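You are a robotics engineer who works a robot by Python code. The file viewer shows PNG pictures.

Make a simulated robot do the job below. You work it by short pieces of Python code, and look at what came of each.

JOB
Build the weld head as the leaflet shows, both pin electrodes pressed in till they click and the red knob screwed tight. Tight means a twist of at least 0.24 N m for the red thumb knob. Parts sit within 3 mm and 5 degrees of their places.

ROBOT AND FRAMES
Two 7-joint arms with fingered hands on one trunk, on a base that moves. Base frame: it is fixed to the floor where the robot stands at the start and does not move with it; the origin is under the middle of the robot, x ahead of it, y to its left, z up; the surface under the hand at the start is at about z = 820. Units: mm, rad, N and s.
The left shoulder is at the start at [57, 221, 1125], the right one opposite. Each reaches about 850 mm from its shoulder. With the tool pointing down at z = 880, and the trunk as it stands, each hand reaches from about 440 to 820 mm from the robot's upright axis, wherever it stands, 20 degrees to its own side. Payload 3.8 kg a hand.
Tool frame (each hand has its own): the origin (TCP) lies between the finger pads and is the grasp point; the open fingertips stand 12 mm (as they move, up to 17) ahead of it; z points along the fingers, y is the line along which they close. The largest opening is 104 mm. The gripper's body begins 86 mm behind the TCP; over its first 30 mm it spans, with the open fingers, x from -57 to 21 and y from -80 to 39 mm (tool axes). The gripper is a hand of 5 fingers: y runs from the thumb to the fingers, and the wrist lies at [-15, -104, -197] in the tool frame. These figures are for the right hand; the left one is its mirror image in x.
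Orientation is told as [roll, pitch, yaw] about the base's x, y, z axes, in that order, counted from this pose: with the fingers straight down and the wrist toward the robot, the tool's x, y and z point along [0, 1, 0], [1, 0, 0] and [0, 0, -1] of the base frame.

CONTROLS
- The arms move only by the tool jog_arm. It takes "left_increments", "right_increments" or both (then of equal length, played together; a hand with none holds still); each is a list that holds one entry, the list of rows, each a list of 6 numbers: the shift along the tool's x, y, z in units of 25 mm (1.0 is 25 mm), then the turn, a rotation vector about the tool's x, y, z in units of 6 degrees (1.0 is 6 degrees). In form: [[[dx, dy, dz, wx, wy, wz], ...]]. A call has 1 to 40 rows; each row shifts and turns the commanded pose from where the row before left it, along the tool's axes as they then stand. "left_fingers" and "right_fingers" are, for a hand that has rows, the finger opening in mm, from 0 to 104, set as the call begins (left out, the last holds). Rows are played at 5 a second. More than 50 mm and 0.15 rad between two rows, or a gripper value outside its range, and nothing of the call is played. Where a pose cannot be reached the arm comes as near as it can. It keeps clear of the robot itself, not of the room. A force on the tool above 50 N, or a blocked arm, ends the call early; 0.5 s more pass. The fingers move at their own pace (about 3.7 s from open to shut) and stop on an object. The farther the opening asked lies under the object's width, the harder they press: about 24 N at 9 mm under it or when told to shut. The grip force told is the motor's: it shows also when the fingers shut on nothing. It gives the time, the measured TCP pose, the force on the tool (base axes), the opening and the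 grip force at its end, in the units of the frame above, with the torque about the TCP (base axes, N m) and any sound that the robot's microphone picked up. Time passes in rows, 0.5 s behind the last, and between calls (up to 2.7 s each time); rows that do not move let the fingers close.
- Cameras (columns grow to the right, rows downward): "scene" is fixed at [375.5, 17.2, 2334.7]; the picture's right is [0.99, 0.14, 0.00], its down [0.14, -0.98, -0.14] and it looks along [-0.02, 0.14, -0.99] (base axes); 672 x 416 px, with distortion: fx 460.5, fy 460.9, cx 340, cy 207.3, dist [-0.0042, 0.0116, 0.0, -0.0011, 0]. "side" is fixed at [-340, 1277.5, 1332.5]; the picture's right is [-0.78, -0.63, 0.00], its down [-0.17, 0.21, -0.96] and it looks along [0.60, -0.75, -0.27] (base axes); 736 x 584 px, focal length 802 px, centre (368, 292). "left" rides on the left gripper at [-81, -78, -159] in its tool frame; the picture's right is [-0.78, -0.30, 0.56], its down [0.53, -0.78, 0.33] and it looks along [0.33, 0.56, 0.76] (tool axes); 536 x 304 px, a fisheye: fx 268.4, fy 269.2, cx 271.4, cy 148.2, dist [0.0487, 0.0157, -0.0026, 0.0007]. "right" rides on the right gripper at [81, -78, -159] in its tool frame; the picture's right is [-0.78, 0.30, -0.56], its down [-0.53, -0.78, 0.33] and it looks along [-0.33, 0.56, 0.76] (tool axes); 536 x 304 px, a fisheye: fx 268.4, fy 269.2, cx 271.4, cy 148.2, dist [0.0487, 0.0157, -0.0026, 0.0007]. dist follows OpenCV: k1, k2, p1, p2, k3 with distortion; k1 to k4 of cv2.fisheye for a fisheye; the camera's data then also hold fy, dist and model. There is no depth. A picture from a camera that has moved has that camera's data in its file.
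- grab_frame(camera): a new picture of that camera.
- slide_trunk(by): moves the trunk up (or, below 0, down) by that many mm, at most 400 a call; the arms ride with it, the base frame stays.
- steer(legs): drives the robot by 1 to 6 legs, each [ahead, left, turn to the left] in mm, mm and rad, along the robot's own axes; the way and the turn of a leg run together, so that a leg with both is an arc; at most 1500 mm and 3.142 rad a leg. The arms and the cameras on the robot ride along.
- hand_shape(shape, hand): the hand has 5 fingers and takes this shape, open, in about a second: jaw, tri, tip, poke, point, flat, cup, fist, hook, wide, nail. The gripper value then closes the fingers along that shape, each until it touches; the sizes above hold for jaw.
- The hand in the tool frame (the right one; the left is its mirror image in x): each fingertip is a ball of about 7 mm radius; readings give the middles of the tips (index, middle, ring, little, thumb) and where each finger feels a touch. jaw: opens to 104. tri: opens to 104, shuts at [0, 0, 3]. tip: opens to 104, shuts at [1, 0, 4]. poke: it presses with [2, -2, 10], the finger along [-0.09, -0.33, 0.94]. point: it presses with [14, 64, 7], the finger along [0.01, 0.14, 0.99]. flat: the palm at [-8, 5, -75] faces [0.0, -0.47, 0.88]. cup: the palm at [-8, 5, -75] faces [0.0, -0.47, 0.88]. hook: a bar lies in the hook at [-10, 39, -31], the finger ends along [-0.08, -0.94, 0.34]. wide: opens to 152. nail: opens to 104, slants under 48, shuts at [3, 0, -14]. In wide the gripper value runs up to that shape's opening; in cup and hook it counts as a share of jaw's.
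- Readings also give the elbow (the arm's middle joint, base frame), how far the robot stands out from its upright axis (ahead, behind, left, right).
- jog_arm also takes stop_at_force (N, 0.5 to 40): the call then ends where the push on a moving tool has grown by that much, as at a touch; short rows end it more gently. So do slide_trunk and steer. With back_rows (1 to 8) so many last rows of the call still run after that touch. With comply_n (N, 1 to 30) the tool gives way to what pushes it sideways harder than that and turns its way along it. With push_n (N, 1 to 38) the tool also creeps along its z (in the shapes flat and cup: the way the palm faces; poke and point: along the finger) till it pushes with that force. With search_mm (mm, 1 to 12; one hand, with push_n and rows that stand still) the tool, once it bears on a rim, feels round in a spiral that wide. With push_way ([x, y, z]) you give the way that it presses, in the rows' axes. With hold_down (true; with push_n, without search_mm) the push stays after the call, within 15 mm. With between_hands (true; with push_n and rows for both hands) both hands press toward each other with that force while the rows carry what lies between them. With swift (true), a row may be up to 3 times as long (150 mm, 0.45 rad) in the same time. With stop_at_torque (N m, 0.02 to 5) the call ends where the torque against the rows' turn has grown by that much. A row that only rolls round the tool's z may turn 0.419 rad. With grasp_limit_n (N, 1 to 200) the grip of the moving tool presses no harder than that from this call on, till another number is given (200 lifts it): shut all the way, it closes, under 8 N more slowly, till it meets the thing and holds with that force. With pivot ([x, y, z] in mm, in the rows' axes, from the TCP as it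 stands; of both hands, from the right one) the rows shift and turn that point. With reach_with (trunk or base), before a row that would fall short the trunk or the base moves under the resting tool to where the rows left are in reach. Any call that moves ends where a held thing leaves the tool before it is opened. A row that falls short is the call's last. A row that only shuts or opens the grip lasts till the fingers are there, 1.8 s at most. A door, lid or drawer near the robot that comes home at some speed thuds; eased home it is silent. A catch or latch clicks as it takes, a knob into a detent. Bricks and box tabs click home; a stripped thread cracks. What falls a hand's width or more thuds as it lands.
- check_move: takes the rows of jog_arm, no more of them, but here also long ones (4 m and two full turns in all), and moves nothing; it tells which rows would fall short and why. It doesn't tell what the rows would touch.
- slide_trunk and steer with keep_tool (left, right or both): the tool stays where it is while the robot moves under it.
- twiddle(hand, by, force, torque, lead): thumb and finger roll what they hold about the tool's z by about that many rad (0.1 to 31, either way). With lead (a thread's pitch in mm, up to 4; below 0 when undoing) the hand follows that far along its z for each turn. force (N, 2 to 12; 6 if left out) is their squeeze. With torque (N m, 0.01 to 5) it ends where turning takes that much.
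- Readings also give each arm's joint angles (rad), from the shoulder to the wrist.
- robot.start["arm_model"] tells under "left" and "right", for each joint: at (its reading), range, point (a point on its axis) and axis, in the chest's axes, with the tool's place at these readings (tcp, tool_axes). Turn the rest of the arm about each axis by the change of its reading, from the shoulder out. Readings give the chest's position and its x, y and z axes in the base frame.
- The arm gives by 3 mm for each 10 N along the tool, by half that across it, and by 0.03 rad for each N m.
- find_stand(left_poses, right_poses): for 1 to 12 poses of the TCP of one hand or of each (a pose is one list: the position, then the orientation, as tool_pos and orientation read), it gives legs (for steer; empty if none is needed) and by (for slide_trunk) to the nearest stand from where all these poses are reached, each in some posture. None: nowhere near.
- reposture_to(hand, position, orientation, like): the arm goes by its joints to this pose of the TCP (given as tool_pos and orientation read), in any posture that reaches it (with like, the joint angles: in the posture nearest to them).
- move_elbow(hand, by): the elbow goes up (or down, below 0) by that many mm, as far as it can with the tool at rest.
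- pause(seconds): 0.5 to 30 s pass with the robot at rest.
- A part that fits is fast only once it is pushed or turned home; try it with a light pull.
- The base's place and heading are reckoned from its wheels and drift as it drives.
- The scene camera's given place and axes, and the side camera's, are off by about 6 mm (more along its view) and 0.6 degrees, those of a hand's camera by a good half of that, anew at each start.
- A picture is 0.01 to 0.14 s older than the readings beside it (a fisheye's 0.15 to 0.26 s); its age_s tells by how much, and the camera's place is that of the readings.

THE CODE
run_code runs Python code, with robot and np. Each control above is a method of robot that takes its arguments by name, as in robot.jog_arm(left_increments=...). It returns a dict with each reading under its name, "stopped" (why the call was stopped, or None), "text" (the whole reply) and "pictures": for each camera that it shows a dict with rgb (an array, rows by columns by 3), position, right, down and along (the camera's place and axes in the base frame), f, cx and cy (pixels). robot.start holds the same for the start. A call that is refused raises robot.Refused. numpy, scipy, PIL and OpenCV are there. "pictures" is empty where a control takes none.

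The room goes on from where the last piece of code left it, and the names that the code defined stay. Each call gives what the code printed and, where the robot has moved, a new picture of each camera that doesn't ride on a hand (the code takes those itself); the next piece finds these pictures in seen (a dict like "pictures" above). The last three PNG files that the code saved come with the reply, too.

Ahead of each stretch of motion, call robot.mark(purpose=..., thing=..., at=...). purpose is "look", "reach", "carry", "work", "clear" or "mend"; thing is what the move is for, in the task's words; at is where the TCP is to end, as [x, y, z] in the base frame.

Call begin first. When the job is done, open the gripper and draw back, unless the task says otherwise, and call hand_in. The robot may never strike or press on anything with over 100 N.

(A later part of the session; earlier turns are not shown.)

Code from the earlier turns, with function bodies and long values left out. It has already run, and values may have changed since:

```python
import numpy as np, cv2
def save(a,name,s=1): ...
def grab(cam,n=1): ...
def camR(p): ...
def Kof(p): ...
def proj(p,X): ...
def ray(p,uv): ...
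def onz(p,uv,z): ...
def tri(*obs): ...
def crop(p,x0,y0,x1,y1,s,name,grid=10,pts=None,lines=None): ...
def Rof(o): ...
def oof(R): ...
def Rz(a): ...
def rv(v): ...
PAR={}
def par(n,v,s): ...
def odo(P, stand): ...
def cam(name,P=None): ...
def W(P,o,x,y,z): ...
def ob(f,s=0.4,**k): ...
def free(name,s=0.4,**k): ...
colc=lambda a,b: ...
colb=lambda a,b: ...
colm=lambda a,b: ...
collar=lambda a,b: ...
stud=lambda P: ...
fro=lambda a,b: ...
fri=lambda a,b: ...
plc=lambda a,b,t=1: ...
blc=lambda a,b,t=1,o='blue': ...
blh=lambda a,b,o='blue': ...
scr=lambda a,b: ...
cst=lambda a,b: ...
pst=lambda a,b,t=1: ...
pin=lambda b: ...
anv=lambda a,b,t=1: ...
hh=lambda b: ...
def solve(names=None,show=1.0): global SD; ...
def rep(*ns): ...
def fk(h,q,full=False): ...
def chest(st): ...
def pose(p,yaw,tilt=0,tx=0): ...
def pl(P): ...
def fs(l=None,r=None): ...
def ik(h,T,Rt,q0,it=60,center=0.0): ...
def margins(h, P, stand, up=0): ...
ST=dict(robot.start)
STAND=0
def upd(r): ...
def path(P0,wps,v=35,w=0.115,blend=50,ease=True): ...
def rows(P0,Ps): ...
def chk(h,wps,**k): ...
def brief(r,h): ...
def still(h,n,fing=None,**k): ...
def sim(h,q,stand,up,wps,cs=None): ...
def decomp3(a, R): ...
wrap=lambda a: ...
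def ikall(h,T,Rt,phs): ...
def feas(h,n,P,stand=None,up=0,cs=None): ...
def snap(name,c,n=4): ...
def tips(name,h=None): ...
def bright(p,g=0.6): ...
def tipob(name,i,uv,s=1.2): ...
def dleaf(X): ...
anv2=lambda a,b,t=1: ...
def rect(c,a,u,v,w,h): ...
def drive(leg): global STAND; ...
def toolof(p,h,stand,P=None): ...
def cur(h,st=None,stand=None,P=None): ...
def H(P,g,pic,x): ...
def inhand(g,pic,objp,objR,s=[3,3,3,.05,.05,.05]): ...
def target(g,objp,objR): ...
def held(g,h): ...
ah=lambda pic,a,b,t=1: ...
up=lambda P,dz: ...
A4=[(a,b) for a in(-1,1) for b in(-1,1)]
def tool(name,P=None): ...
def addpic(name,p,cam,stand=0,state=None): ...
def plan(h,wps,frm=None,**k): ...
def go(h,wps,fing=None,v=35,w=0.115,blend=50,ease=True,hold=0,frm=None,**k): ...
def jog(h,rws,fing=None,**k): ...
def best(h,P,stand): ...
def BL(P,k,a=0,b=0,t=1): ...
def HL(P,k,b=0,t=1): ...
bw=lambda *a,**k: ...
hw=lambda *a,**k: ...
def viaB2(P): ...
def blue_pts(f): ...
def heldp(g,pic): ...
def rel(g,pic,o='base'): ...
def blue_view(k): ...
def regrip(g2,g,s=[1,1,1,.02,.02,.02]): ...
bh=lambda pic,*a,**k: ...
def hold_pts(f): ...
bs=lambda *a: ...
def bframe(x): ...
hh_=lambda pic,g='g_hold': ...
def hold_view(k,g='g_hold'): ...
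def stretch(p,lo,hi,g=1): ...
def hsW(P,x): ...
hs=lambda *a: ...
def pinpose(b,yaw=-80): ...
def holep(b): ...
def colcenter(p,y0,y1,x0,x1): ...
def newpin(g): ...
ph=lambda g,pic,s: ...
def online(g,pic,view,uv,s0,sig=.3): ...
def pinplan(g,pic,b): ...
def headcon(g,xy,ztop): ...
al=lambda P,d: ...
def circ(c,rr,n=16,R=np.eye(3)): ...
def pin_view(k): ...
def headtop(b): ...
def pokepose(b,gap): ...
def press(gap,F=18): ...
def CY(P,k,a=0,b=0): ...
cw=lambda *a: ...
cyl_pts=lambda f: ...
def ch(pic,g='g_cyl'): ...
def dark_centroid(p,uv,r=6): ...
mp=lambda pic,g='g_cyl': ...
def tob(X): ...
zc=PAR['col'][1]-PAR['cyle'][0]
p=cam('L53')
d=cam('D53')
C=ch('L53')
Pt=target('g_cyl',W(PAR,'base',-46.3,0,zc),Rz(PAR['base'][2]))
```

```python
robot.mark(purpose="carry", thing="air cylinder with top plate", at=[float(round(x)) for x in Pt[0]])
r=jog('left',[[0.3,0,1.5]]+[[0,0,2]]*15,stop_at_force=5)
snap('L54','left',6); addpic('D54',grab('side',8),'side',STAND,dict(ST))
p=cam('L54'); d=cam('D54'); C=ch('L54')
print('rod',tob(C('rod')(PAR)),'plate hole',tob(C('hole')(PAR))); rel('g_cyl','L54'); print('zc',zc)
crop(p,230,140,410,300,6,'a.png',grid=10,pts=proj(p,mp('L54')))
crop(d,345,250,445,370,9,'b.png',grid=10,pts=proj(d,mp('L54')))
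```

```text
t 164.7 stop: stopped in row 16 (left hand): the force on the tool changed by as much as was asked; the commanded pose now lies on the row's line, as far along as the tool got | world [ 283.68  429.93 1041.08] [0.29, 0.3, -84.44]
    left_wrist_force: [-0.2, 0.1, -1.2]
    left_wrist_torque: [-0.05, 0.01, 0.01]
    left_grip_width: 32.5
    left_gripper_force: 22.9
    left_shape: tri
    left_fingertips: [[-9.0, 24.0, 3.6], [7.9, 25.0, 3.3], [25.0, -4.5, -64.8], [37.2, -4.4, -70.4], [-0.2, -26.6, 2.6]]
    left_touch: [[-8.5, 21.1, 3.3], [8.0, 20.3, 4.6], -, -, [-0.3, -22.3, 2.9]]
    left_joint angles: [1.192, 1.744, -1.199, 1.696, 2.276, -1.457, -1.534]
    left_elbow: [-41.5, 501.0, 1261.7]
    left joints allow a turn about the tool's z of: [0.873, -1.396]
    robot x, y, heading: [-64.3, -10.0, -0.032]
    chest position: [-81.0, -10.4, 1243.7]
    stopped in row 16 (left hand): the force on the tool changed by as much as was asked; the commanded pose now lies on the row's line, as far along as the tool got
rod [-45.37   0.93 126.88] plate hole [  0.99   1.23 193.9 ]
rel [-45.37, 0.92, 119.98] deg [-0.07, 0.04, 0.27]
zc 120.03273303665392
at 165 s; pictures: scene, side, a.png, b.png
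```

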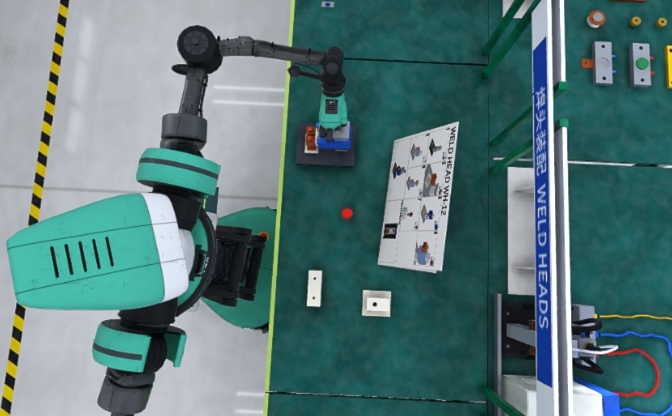

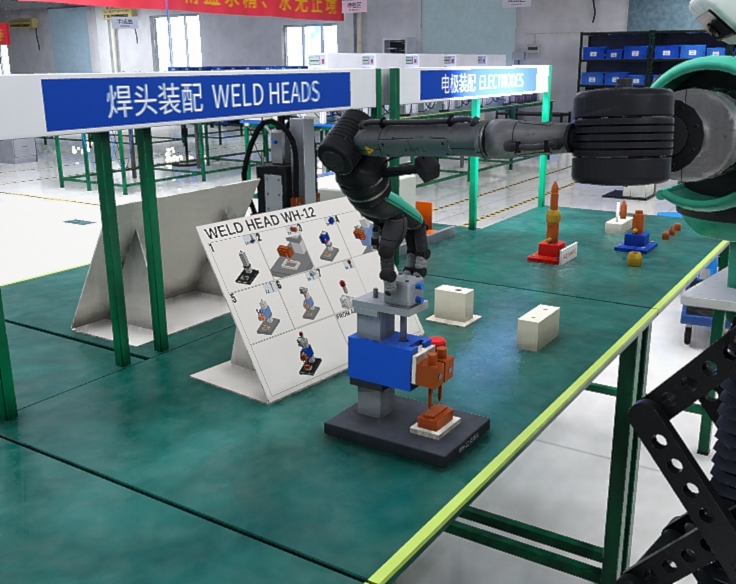

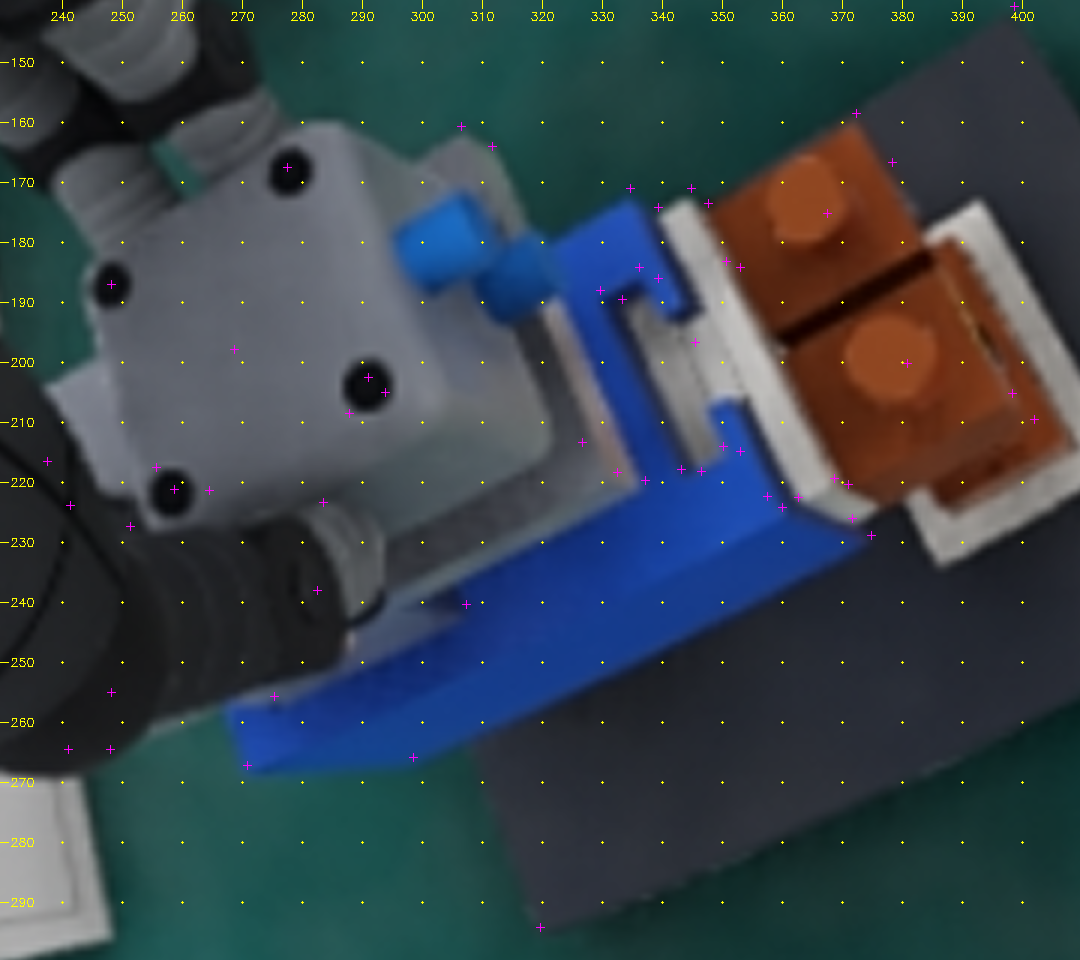

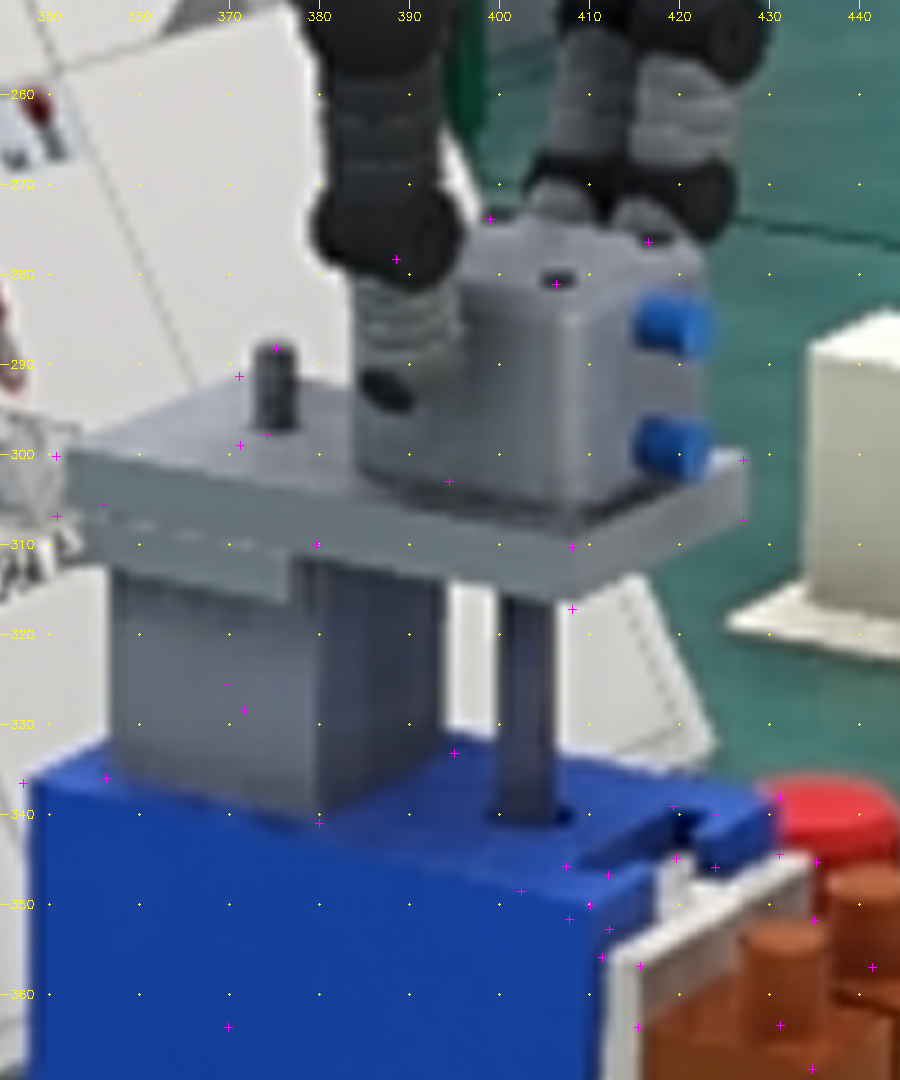

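```python
T=tool('L54')
K=np.array([PAR['knob'][0],PAR['knob'][1],PAR['zt'][0]+PAR['knobd'][0]]); print(K)
S=W(PAR,'base',0,0,PAR['col'][2]); print(S)
for yaw in (-60,-40,-20):
    wps=[up(T,45),pose([320,330,1075],(yaw-84.5)/2),pose([K[0],K[1],975],yaw),pose([K[0],K[1],872],yaw),pose([K[0],K[1],960],yaw),pose([345,320,1120],yaw),pose([S[0],S[1],1125],yaw),pose([S[0],S[1],1065],yaw),pose([S[0],S[1],1065],yaw-60)]
    print(yaw); rr=chk('left',wps,v=60,w=0.3,blend=20,ease=False)
print(rr if rr is None else {k:v for k,v in rr.items() if k!='pictures'})
```

```text
[374.05 205.8  878.38]
[ 323.74  433.5  1027.66]
-60
19 rows: every row is in reach
left fingertips at the last pose, as now bent (base frame): [[304.0, 416.0, 1062.0], [318.0, 406.0, 1062.0], [347.0, 423.0, 1131.0], [358.0, 418.0, 1136.0], [337.0, 456.0, 1063.0]]
-40
19 rows: every row is in reach
left fingertips at the last pose, as now bent (base frame): [[310.0, 410.0, 1062.0], [327.0, 406.0, 1062.0], [349.0, 432.0, 1131.0], [361.0, 431.0, 1136.0], [328.0, 458.0, 1063.0]]
-20
19 rows: every row is in reach
left fingertips at the last pose, as now bent (base frame): [[319.0, 407.0, 1062.0], [336.0, 409.0, 1062.0], [347.0, 440.0, 1131.0], [359.0, 444.0, 1136.0], [318.0, 458.0, 1063.0]]
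None
at 165 s; pictures: scene, side
```

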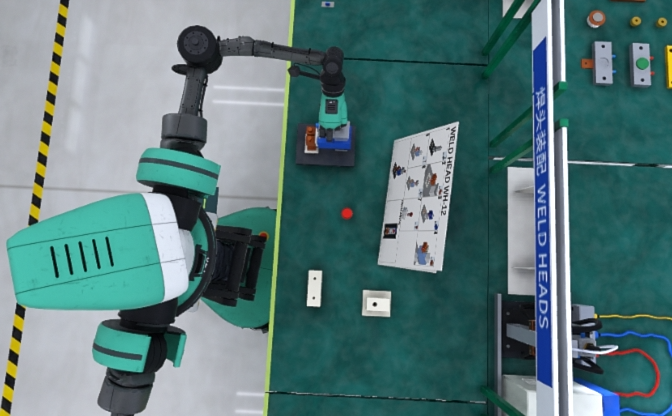

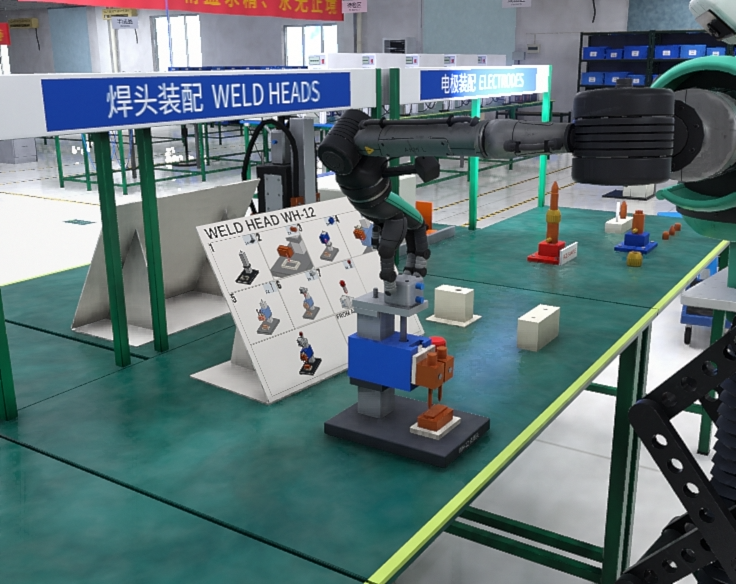

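```python
YK=-55
robot.mark(purpose="clear", thing="air cylinder with top plate", at=[284,430,1086])
r=jog('left',[[0,0,0]]*3+[[0,0,-3],[0,0,-8],[0,0,-13],[0,0,-13]],fing=58)
snap('L55','left',2); addpic('D55',grab('side',6),'side',STAND,dict(ST))
d=cam('D55')
crop(d,335,240,465,400,6,'b.png',grid=10,pts=proj(d,mp('L54')))
print(tips('L55'))
```

```text
t 167.5 stop: None | world [ 282.31  428.89 1078.95] [0.45, 0.41, -84.5]
    left_wrist_force: [0.3, 0.0, -0.8]
    left_wrist_torque: [0.0, 0.01, 0.0]
    left_grip_width: 58.0
    left_gripper_force: 0.1
    left_shape: tri
    left_fingertips: [[-8.0, 36.1, 4.0], [7.3, 36.2, 3.4], [25.3, -6.9, -54.9], [36.8, -8.0, -61.9], [0.1, -36.9, 2.9]]
    left_joint angles: [1.227, 1.742, -1.124, 1.689, 2.278, -1.545, -1.471]
    left_elbow: [-39.3, 501.2, 1261.6]
    left joints allow a turn about the tool's z of: [0.698, -4.363]
    robot x, y, heading: [-64.3, -10.0, -0.032]
    chest position: [-81.1, -10.7, 1243.7]
[[ 277.83  392.22 1074.64]
 [ 293.07  393.59 1075.35]
 [ 306.44  437.76 1134.1 ]
 [ 317.73  439.9  1141.2 ]
 [ 278.89  465.65 1076.32]]
at 168 s; pictures: scene, side, b.png
```

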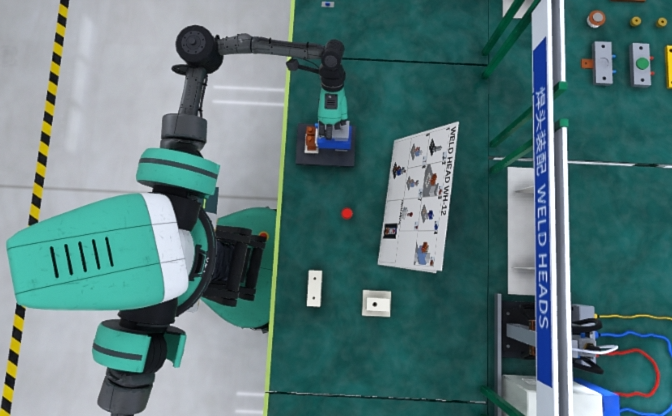

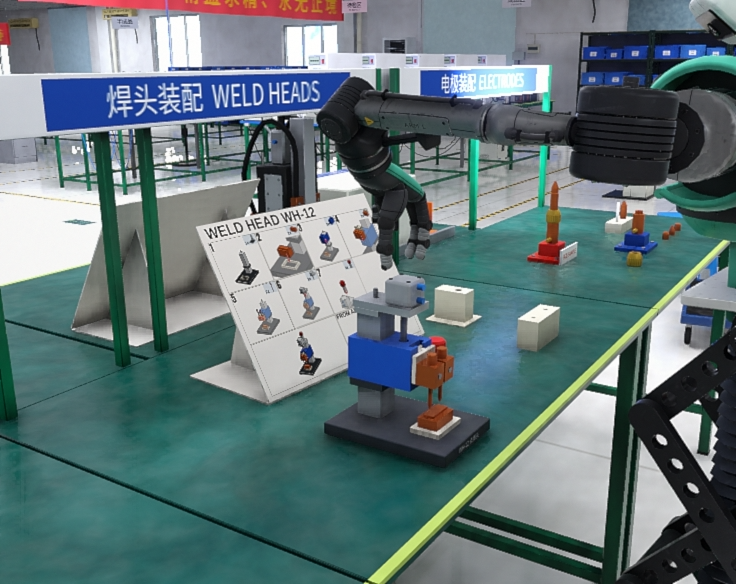

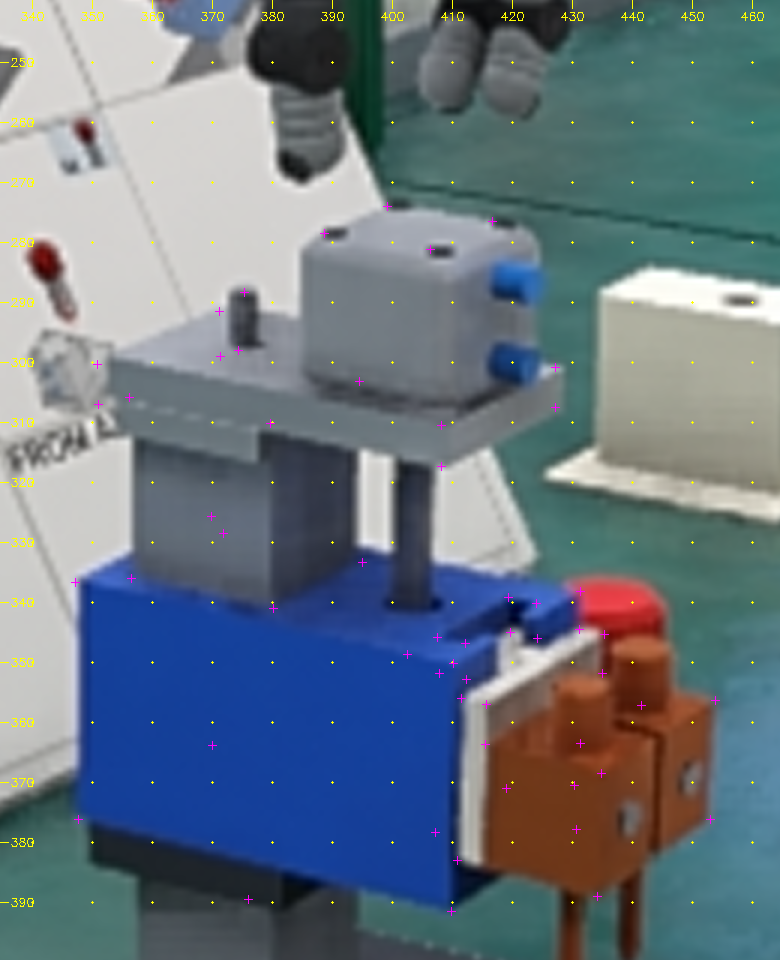

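```python
robot.mark(purpose="reach", thing="red thumb knob", at=[374,206,872])
wps=[pose([315,340,1080],-72),pose([K[0],K[1]+10,985],YK),pose([K[0],K[1],915],YK)]
chk('left',wps,v=36,blend=50,frm=tool('L55')) if False else None
r=go('left',wps,v=36,blend=50,frm=tool('L55'))
r=robot.hand_shape(shape='tip',hand='left'); upd(r); brief(r,'left')
snap('L56','left',6); addpic('D56',grab('side',6),'side',STAND,dict(ST))
p=cam('L56'); print(tool('L56')[0])
def circ(c,r,R=np.eye(3),n=16): return [np.array(c)+R@np.array([r*np.cos(t),r*np.sin(t),0]) for t in np.linspace(0,2*np.pi,n,endpoint=False)]
kp=np.array([K]+circ(K,16)+circ(K-[0,0,20],16)+circ([K[0],K[1],PAR['zt'][0]],10))
crop(p,240,150,380,270,8,'a.png',grid=10,pts=proj(p,kp))
crop(p,0,0,536,304,2,'b.png',grid=50)
```

```text
t 170.3 stop: None | world [375.08 204.   914.81] [-0.39, 0.36, -55.01]
    left_wrist_force: [0.1, 0.6, 0.6]
    left_wrist_torque: [-0.04, -0.03, 0.02]
    left_grip_width: 58.0
    left_gripper_force: 0.1
    left_shape: tri
    left_fingertips: [[-8.0, 36.1, 4.0], [7.3, 36.2, 3.4], [25.3, -6.9, -54.9], [36.8, -8.0, -61.9], [0.1, -36.9, 2.9]]
    left_joint angles: [1.047, 1.307, -1.297, 1.963, 1.555, -0.752, -0.379]
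    left_elbow: [67.4, 479.7, 1187.8]
    left joints allow a turn about the tool's z of: [2.793, -2.967]
    robot x, y, heading: [-64.3, -10.0, -0.032]
    chest position: [-80.3, -9.9, 1241.0]
t 171.2 stop: None | world [374.94 204.28 915.1 ] [-0.34, 0.35, -55.0]
    left_wrist_force: [0.6, 0.4, -1.2]
    left_wrist_torque: [0.03, -0.02, -0.02]
    left_grip_width: 97.2
    left_gripper_force: 0.0
    left_shape: tip
    left_fingertips: [[-0.7, 57.2, 3.0], [8.5, -3.6, -42.4], [25.3, -6.9, -54.9], [36.8, -8.0, -61.9], [-0.2, -59.1, 1.6]]
    left_joint angles: [1.045, 1.307, -1.297, 1.965, 1.555, -0.752, -0.379]
    left_elbow: [67.4, 479.7, 1187.8]
    robot x, y, heading: [-64.3, -10.0, -0.032]
    chest position: [-80.4, -9.9, 1241.0]
[374.94 204.28 915.1 ]
at 171 s; pictures: scene, side, a.png, b.png
```

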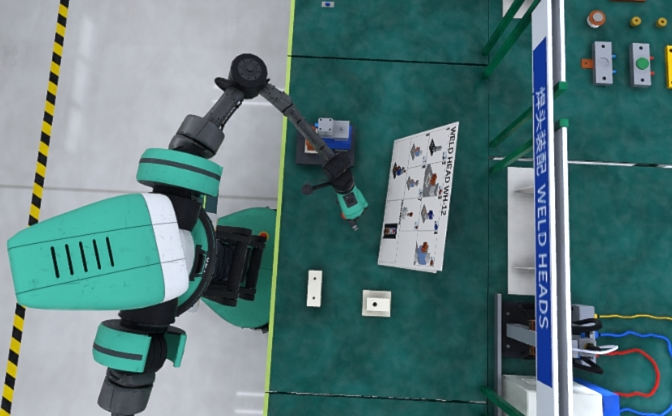

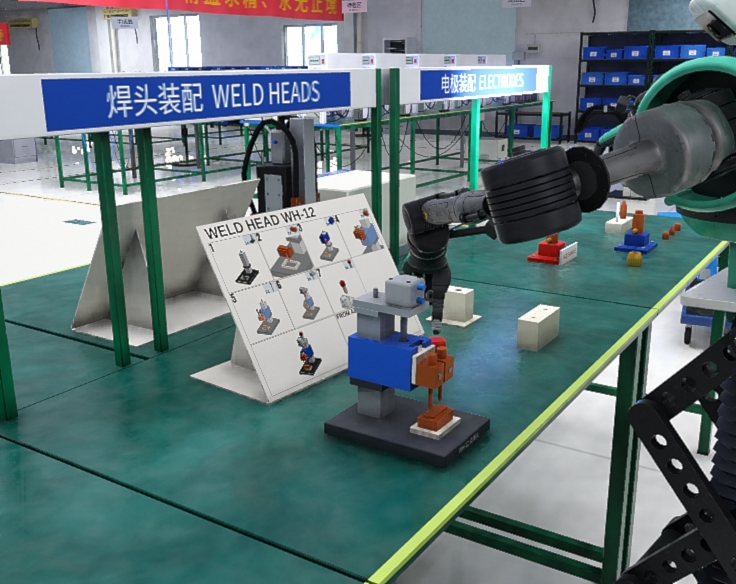

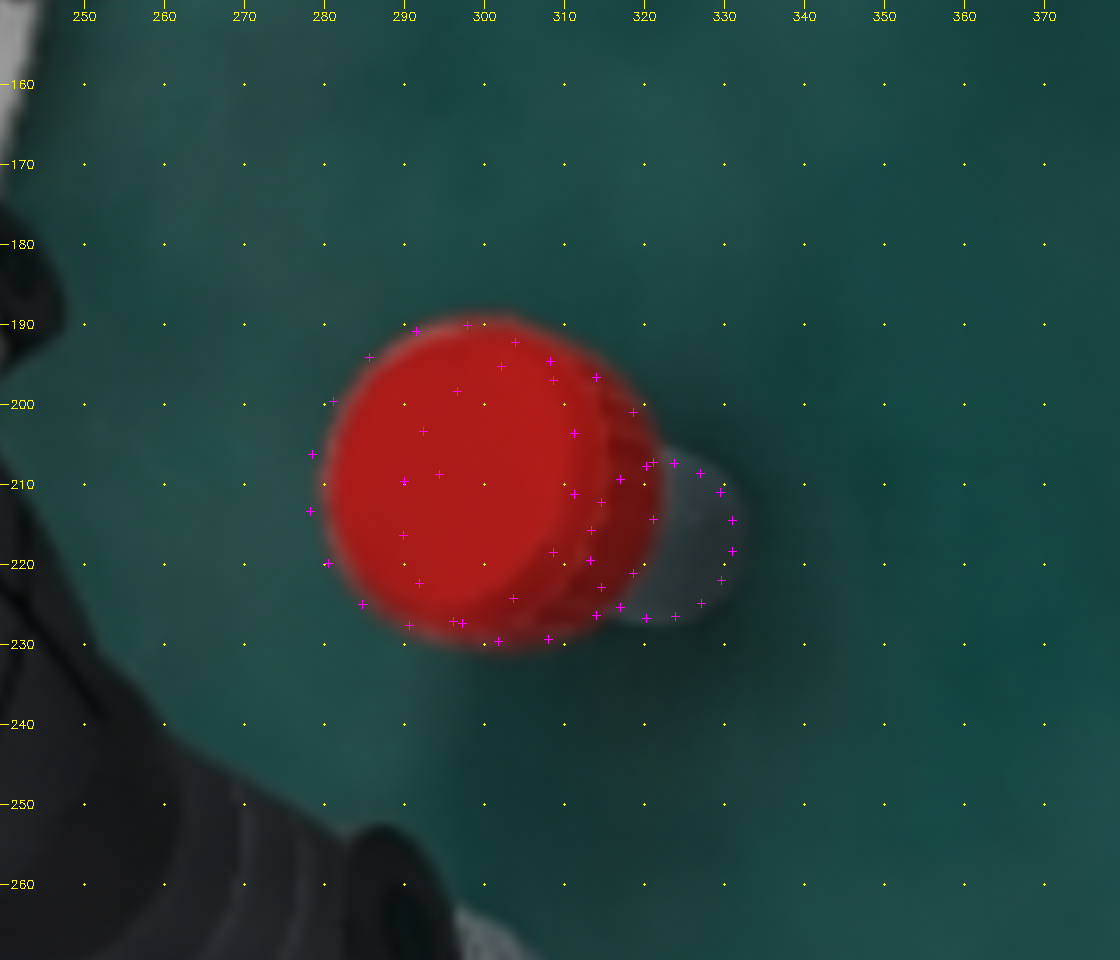

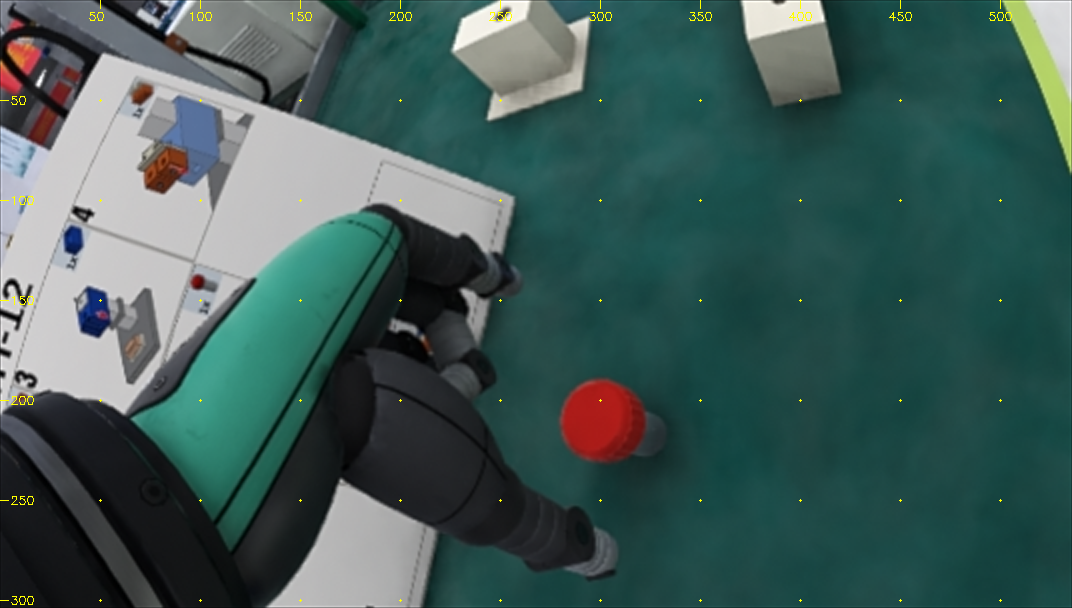

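```python
import cv2
from scipy.optimize import least_squares
from scipy.spatial.transform import Rotation as Rot
def red_support(p,uv,rad_px,dirs,up_=8):
    im=p['rgb'].astype(np.float32)
    x0,y0=int(uv[0]-rad_px),int(uv[1]-rad_px)
    sub=im[max(y0,0):y0+2*rad_px,max(x0,0):x0+2*rad_px]; x0=max(x0,0); y0=max(y0,0)
    big=cv2.resize(sub,None,fx=up_,fy=up_,interpolation=cv2.INTER_CUBIC)
    red=(big[...,0]-0.5*(big[...,1]+big[...,2]))/(big.sum(2)+30)
    m=(red>0.17).astype(np.uint8)
    n,l,stt,cen=cv2.connectedComponentsWithStats(m)
    k=l[int((uv[1]-y0+.5)*up_),int((uv[0]-x0+.5)*up_)]
    yy,xx=np.nonzero(l==k)
    P=np.c_[(xx+.5)/up_-.5+x0,(yy+.5)/up_-.5+y0]
    return (P@dirs.T).max(0),P
ang=np.linspace(0,2*np.pi,24,endpoint=False); DIRS=np.c_[np.cos(ang),np.sin(ang)]
def head_pts(top,R,rh,hh,rr=3.0):
    ax=R[:,2]
    return np.array(circ(top,rh-rr,R,48)+circ(top-ax*rr*0.3,rh-rr*0.3,R,48)+circ(top-ax*rr,rh,R,48)+circ(top-ax*(hh-rr),rh,R,48)+circ(top-ax*(hh-0.3*rr),rh-0.3*rr,R,48)+circ(top-ax*hh,rh-rr,R,48))
sup={}
for n,rp in [('L56',36),('L52',20),('L53',20),('D0',20),('D6',20)]:
    q=cam(n); uv=proj(q,K-[0,0,8])[0]
    try:
        sup[n]=red_support(q,uv,rp,DIRS)[0]; print(n,uv,np.round(sup[n]-(proj(q,head_pts(K,np.eye(3),17,20))@DIRS.T).max(0),1)[::2])
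    except Exception as e: print(n,e)
def res(x):
    o=[]
    for n in sup: o.append((proj(cam(n),head_pts(x[:3],np.eye(3),x[3],x[4]))@DIRS.T).max(0)-sup[n])
    return np.concatenate(o)
s=least_squares(res,np.r_[K,17,20],loss='soft_l1',f_scale=0.5); print(s.x,np.abs(s.fun).mean())
# FK
def fk(h,st):
    m=robot.start['arm_model'][h]; pts=[np.array(x,float) for x in m['point']]+[np.array(m['tcp'],float)]; axs=[np.array(a,float) for a in m['axis']]
    dq=np.array(st[h+'_joint angles'])-np.array(m['at'])
    for i in range(7):
        R=Rot.from_rotvec(axs[i]/np.linalg.norm(axs[i])*dq[i]).as_matrix()
        for j in range(i+1,8): pts[j]=pts[i]+R@(pts[j]-pts[i])
        for j in range(i+1,7): axs[j]=R@axs[j]
    A=np.array(st['chest axes']); c=np.array(st['chest position'])
    return [c+A.T@x for x in pts]
F=fk('left',ST); print(np.array(F),ST['left_tool_pos'])
cor=[W(PAR,'base',x,y,z) for x,y,z in [(-66,-20,230),(-26,-20,230),(-76,0,228),(-70,-26,194),(22,-26,194),(0,0,208)]]
def segd(a,b,x): t=np.clip((x-a)@(b-a)/((b-a)@(b-a)),0,1); return np.linalg.norm(a+t*(b-a)-x)
print('now',[round(segd(F[4],F[5],x)) for x in cor])
print('low',[round(segd(F[4]-[0,0,35],F[5]-[0,0,43],x)) for x in cor])
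```

```text
L56 [298.86 210.17] [ 1.1  1.   0.6 -0.2 -0.7 -1.2 -1.3 -0.9 -0.2  0.5  1.1  1.1]
L52 [267.37 128.42] [-0.7 -0.1 -0.2 -0.1  0.5  0.4  0.3  0.5  0.3  0.  -0.2 -0.8]
L53 [264.22 126.44] [-0.6 -0.3 -0.5 -0.3  0.   0.2  0.3  0.5  0.5  0.4  0.2 -0.4]
D0 [434.99 343.25] [ 0.2 -0.2 -0.3  0.1 -0.2 -0.6 -0.2 -0.8 -0.3  0.1  0.  -0.3]
D6 [434.99 343.25] [ 8.4 14.2 15.   9.7 16.6 16.8 11.4 18.6 19.7 13.6 18.4 16.1]
[373.66 205.32 878.73  16.99  21.23] 3.363329339464862
[[ -36.02  140.69 1238.97]
 [ -33.94  209.65 1239.03]
 [ -12.15  293.63 1226.44]
 [  65.67  481.24 1188.73]
 [ 161.71  438.44 1159.71]
 [ 329.3   298.83 1113.32]
 [ 348.08  271.88 1069.26]
 [ 375.75  205.13  915.65]] [375.6, 204.7, 917.0]
now [96, 106, 105, 127, 146, 143]
low [63, 80, 73, 90, 119, 118]
at 171 s; pictures: none, as the robot has not moved
```

```python
sup.pop('D6')
s=least_squares(res,np.r_[K,17,20],loss='soft_l1',f_scale=0.5); print(s.x,np.abs(s.fun).mean()); KD=s.x.copy()
def fit_xy(n,ztop,rp=40,guess=None):
    q=cam(n); g=K if guess is None else guess
    sp=red_support(q,proj(q,g-[0,0,8])[0],rp,DIRS)[0]
    f=lambda x:(proj(q,head_pts(np.r_[x,ztop],np.eye(3),KD[3],KD[4]))@DIRS.T).max(0)-sp
    s=least_squares(f,g[:2],loss='soft_l1',f_scale=0.3); return np.r_[s.x,ztop],s.fun
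K56,rs=fit_xy('L56',KD[2]); print(K56,np.round(rs,1))
YK=-48
Pk=pose([K56[0],K56[1],KD[2]-KD[4]/2+3.5],YK)
r=go('left',[Pk],fing=46,v=7,hold=2,frm=tool('L56'))
snap('L57','left',6); addpic('D57',grab('side',4),'side',STAND,dict(ST))
p=cam('L57'); print(tool('L57')[0]-Pk[0]); print(tips('L57'))
kp=np.array([K56]+circ(K56-[0,0,3],17)+circ(K56-[0,0,18],17)+circ([K56[0],K56[1],PAR['zt'][0]],10.5))
crop(p,210,130,360,270,7,'a.png',grid=10,pts=proj(p,kp))
```

```text
[373.64 205.33 877.91  17.1   19.37] 0.3890875444463413
[373.02 205.37 877.91] [ 0.  -0.1 -0.2 -0.1 -0.3  0.2 -0.  -0.2 -0.1  0.  -0.1  0.   0.   0.1 -0.  -0.2 -0.1 -0.  -0.1 -0.3 -0.1  0.2  0.1  0. ]
t 173.6 stop: None | world [373.12 205.07 871.93] [-0.13, -0.26, -47.8]
    left_wrist_force: [-0.3, -0.1, 0.2]
    left_mean force: [0.17, 0.08, -0.13]
    left_wrist_torque: [-0.02, 0.0, -0.02]
    left_grip_width: 47.4
    left_gripper_force: 0.2
    left_shape: tip
    left_fingertips: [[-0.2, 29.6, 3.3], [8.7, -3.8, -47.1], [25.3, -6.9, -54.9], [36.7, -8.1, -62.7], [0.1, -31.2, 2.8]]
    left_joint angles: [0.963, 1.29, -1.342, 1.955, 1.349, -0.614, -0.171]
    left_elbow: [66.6, 479.3, 1180.6]
    left joints allow a turn about the tool's z of: [2.967, -2.793]
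    robot x, y, heading: [-64.3, -10.0, -0.032]
    chest position: [-80.4, -9.9, 1241.0]
[ 0.1 -0.3  0.2]
[[392.86 182.99 868.77]
 [376.95 213.96 918.99]
 [387.15 227.45 926.74]
 [394.78 236.03 934.51]
 [352.24 228.23 868.99]]
at 174 s; pictures: scene, side, a.png
```

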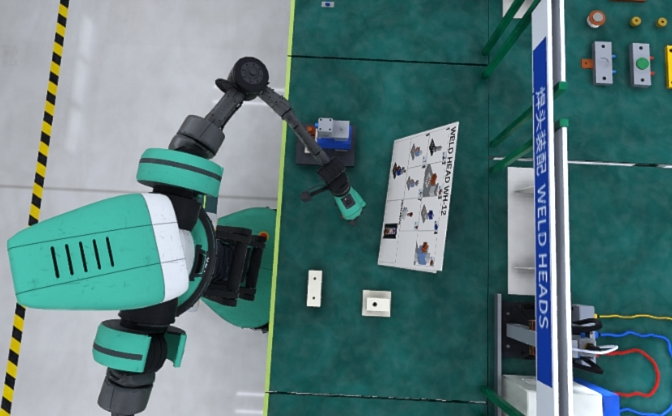

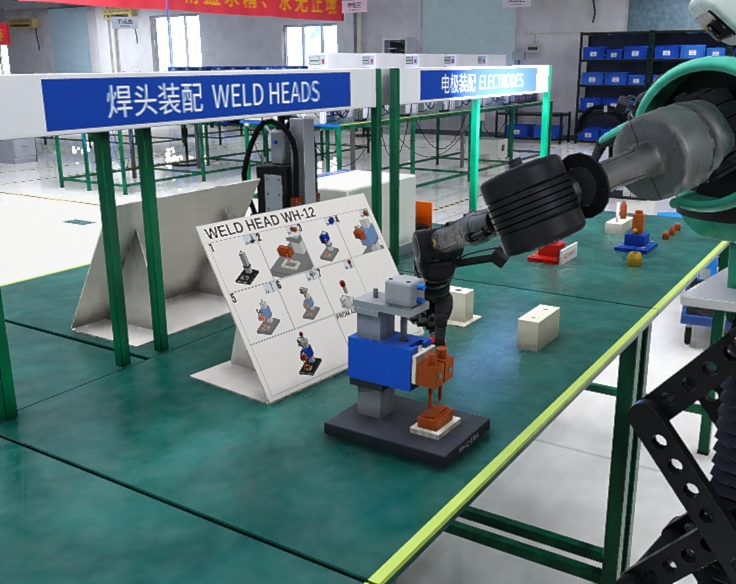

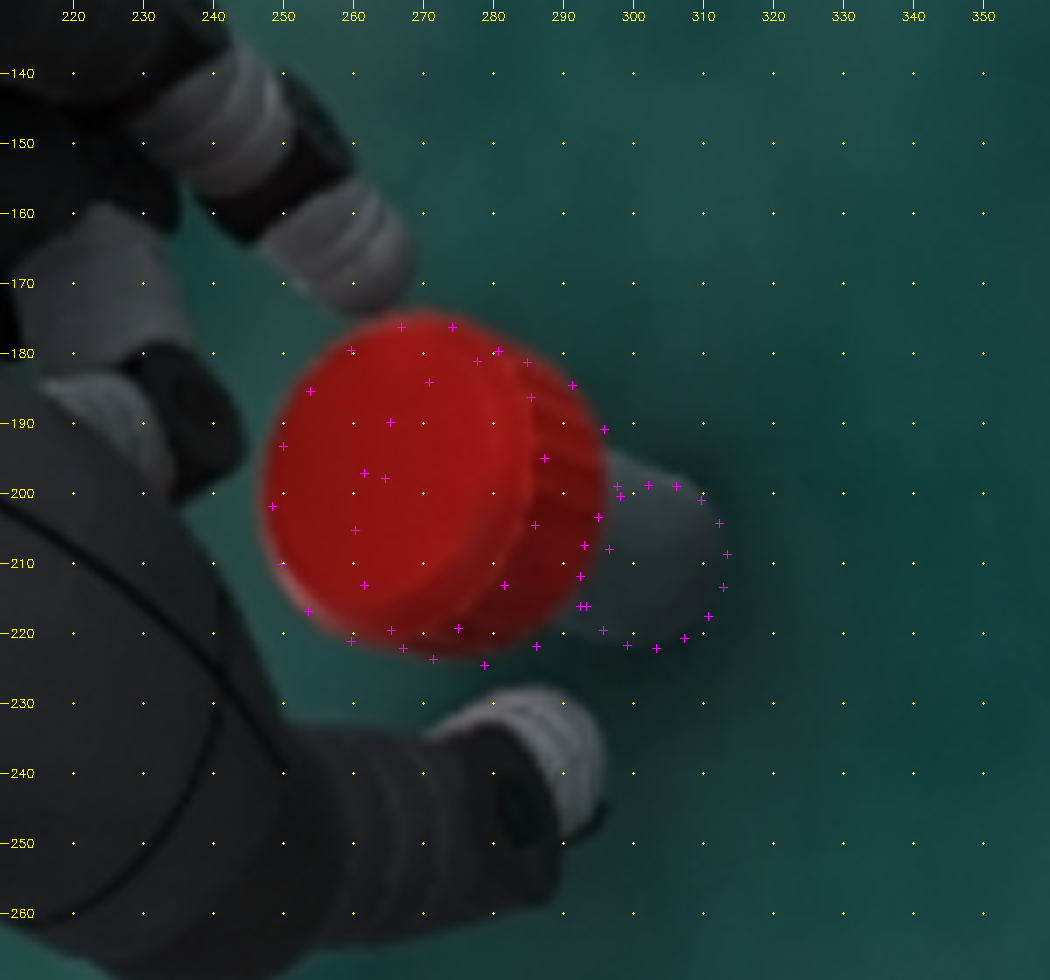

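```python
K57,rs=fit_xy('L57',KD[2]); print(K57,np.round(rs,1))
T=tool('L57'); print('knob top in tool',T[1].T@(K57-T[0]))
tp=tips('L57')
q=cam('L57')
def sph(c,r,q):
    v=c-q['position']; v/=np.linalg.norm(v); a=np.cross(v,[0,0,1]); a/=np.linalg.norm(a); b=np.cross(v,a)
    return circ(c,r,np.c_[a,b,v],20)
kp=np.array(sph(tp[0],7,q)+sph(tp[4],7,q)+circ([K57[0],K57[1],PAR['zt'][0]],11))
q2=dict(q); q2['rgb']=np.clip((q['rgb']/255.)**0.6*255,0,255).astype(np.uint8)
crop(q2,230,140,330,265,8,'a.png',grid=10,pts=proj(q,kp))
```

```text
[374.1  204.61 877.91] [ 0.2 -0.  -0.2 -0.  -0.1  0.   0.1 -0.5 -0.4  0.   0.1 -0.3 -0.1  0.   0.   0.1 -0.1 -1.  -0.4 -0.3  0.1  0.1 -0.1 -0.1]
knob top in tool [ 0.4   1.02 -5.98]
at 174 s; pictures: a.png
```

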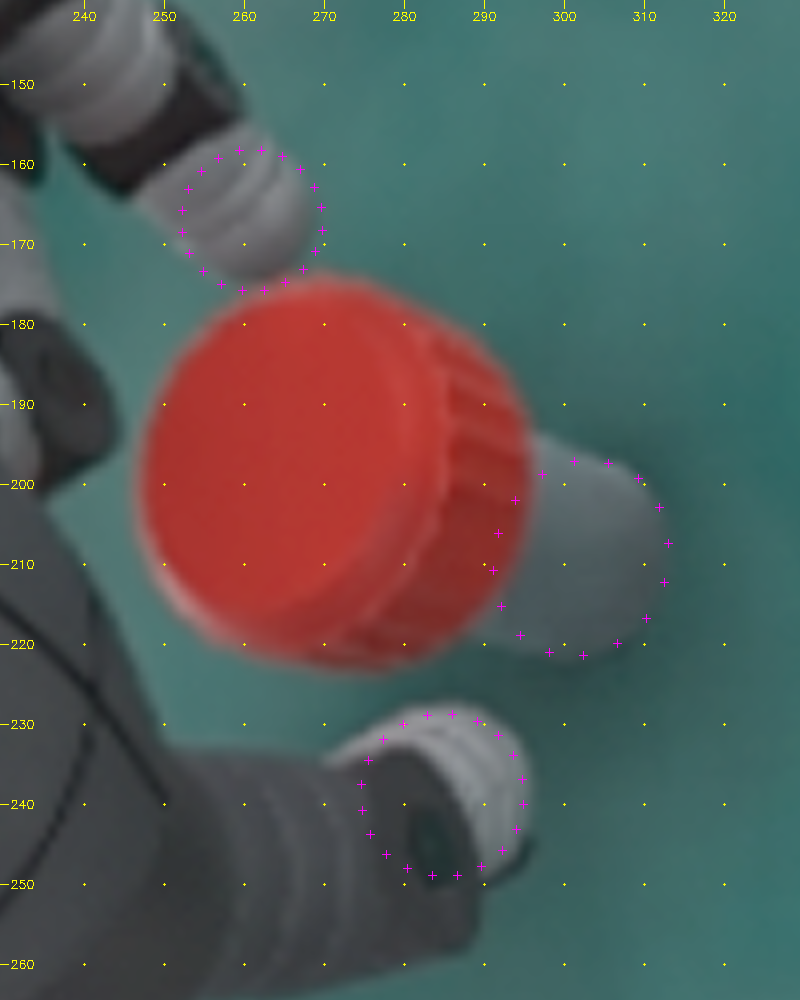

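```python
r=jog('left',[[0.3,1.3,1.3]]+[[0,0,0]]*6,fing=20,grasp_limit_n=12)
snap('L58','left',4)
q=cam('L58'); T=tool('L58')
q2=dict(q); q2['rgb']=np.clip((q['rgb']/255.)**0.6*255,0,255).astype(np.uint8)
kp=np.array([K57]+circ(K57-[0,0,3],17)+circ([K57[0],K57[1],PAR['zt'][0]],11))
crop(q2,230,140,330,265,8,'a.png',grid=10,pts=proj(q,kp))
```

```text
t 175.1 stop: None | world [373.78 205.21 868.87] [-0.11, -0.27, -47.83]
    left_wrist_force: [-0.1, 0.7, 0.7]
    left_mean force: [-0.04, 0.08, 0.16]
    left_wrist_torque: [0.0, 0.0, 0.03]
    left_grip_width: 32.8
    left_gripper_force: 12.0
    left_shape: tip
    left_fingertips: [[-0.9, 20.7, 2.7], [9.5, -4.4, -55.0], [25.2, -7.3, -62.8], [36.2, -7.2, -68.1], [0.0, -20.3, 2.4]]
    left_touch: [[-1.0, 17.3, 3.1], -, -, -, [-0.9, -15.7, 2.1]]
    left_joint angles: [0.962, 1.285, -1.342, 1.95, 1.351, -0.614, -0.173]
    left_elbow: [67.2, 478.7, 1178.2]
    left joints allow a turn about the tool's z of: [2.967, -2.793]
    robot x, y, heading: [-64.3, -10.0, -0.032]
    chest position: [-80.3, -9.9, 1241.0]
at 175 s; pictures: scene, side, a.png
```

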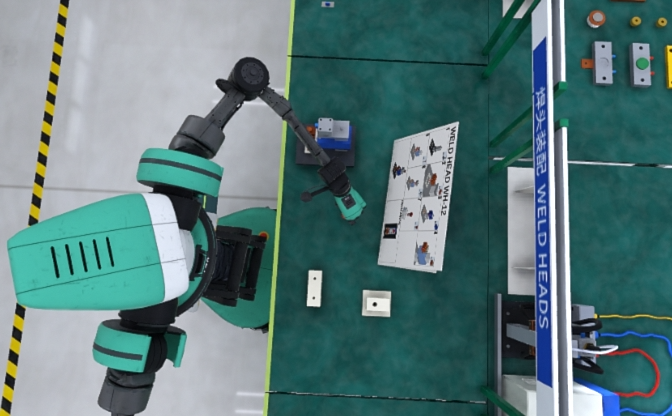

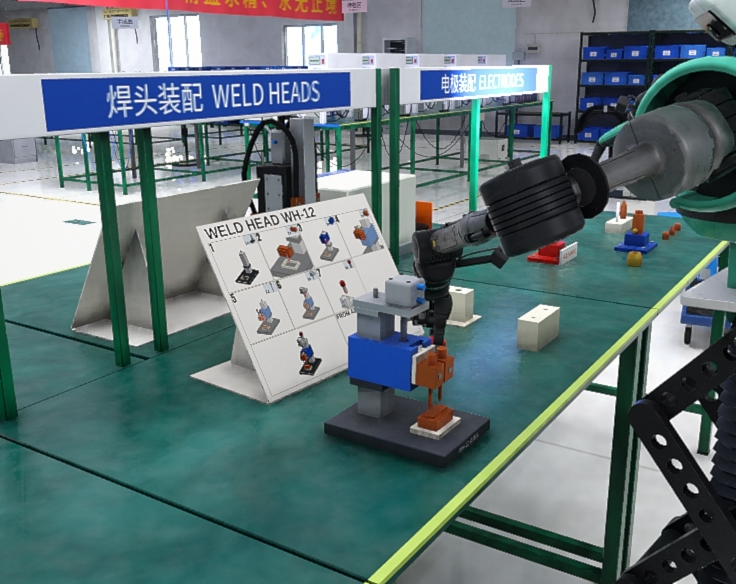

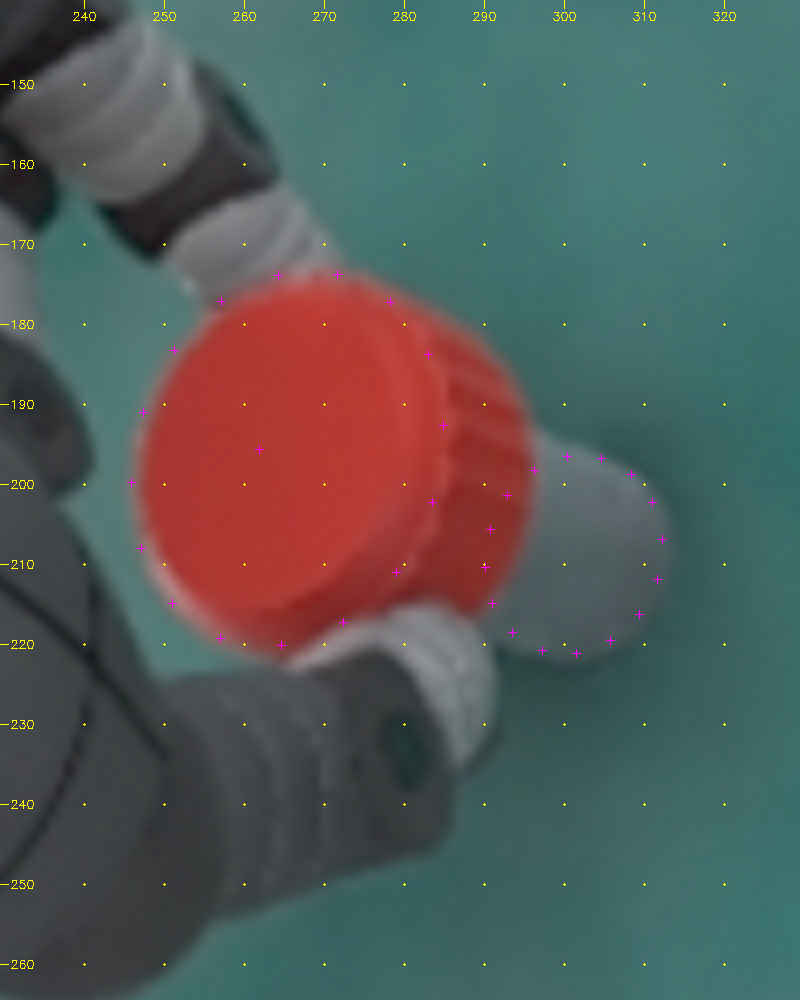

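```python
robot.mark(purpose="carry", thing="red thumb knob", at=[324,434,1072])
T=tool('L58')
wps=[up(T,60),pose([358,280,1070],YK),pose([S[0]+2,S[1]-15,1118],YK),pose([S[0],S[1],1089],YK)]
chk('left',wps,v=34,blend=40)
r=go('left',wps,v=34,blend=40,hold=2,frm=T)
snap('L59','left',6); addpic('D59',grab('side',8),'side',STAND,dict(ST))
q=cam('L59'); d=cam('D59'); T=tool('L59'); print(T[0])
q2=dict(q); q2['rgb']=np.clip((q['rgb']/255.)**0.7*255,0,255).astype(np.uint8)
top=T[0]+T[1]@[0,0,-7.5]; bot=top-[0,0,58.2]
kp=np.array([top]+circ(top-[0,0,3],17)+circ(bot,11)+[S]+circ(S-[0,0,14],4,n=8)+blue_pts(bs)+[plc(a,b)(PAR) for a,b in A4])
crop(q2,230,100,420,300,5,'a.png',grid=10,pts=proj(q,kp))
crop(d,340,220,430,320,10,'b.png',grid=10,pts=proj(d,kp))
```

```text
14 rows: every row is in reach
left fingertips at the last pose, as now bent (base frame): [[337.0, 417.0, 1088.0], [327.0, 442.0, 1146.0], [337.0, 455.0, 1154.0], [345.0, 462.0, 1159.0], [309.0, 449.0, 1089.0]]
t 178.4 stop: None | world [ 321.05  433.28 1089.48] [0.32, -0.13, -47.89]
    left_wrist_force: [-0.2, -0.6, -0.9]
    left_mean force: [-0.37, 0.21, -0.96]
    left_wrist_torque: [-0.03, -0.02, -0.01]
    left_grip_width: 32.0
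    left_gripper_force: 12.3
    left_shape: tip
    left_fingertips: [[-0.2, 21.5, 3.4], [9.2, -2.1, -59.2], [25.0, -4.1, -64.5], [37.1, -5.5, -71.3], [-1.0, -21.0, 2.3]]
    left_touch: [[0.4, 16.9, 3.0], -, -, -, [-2.3, -16.3, 1.0]]
    left_joint angles: [1.255, 1.836, -1.138, 1.808, 2.166, -1.178, -0.892]
    left_elbow: [-65.6, 501.3, 1266.9]
    left joints allow a turn about the tool's z of: [1.222, -2.269]
    robot x, y, heading: [-64.3, -10.0, -0.032]
    chest position: [-80.3, -9.7, 1241.0]
[ 321.05  433.28 1089.48]
at 178 s; pictures: scene, side, a.png, b.png
```

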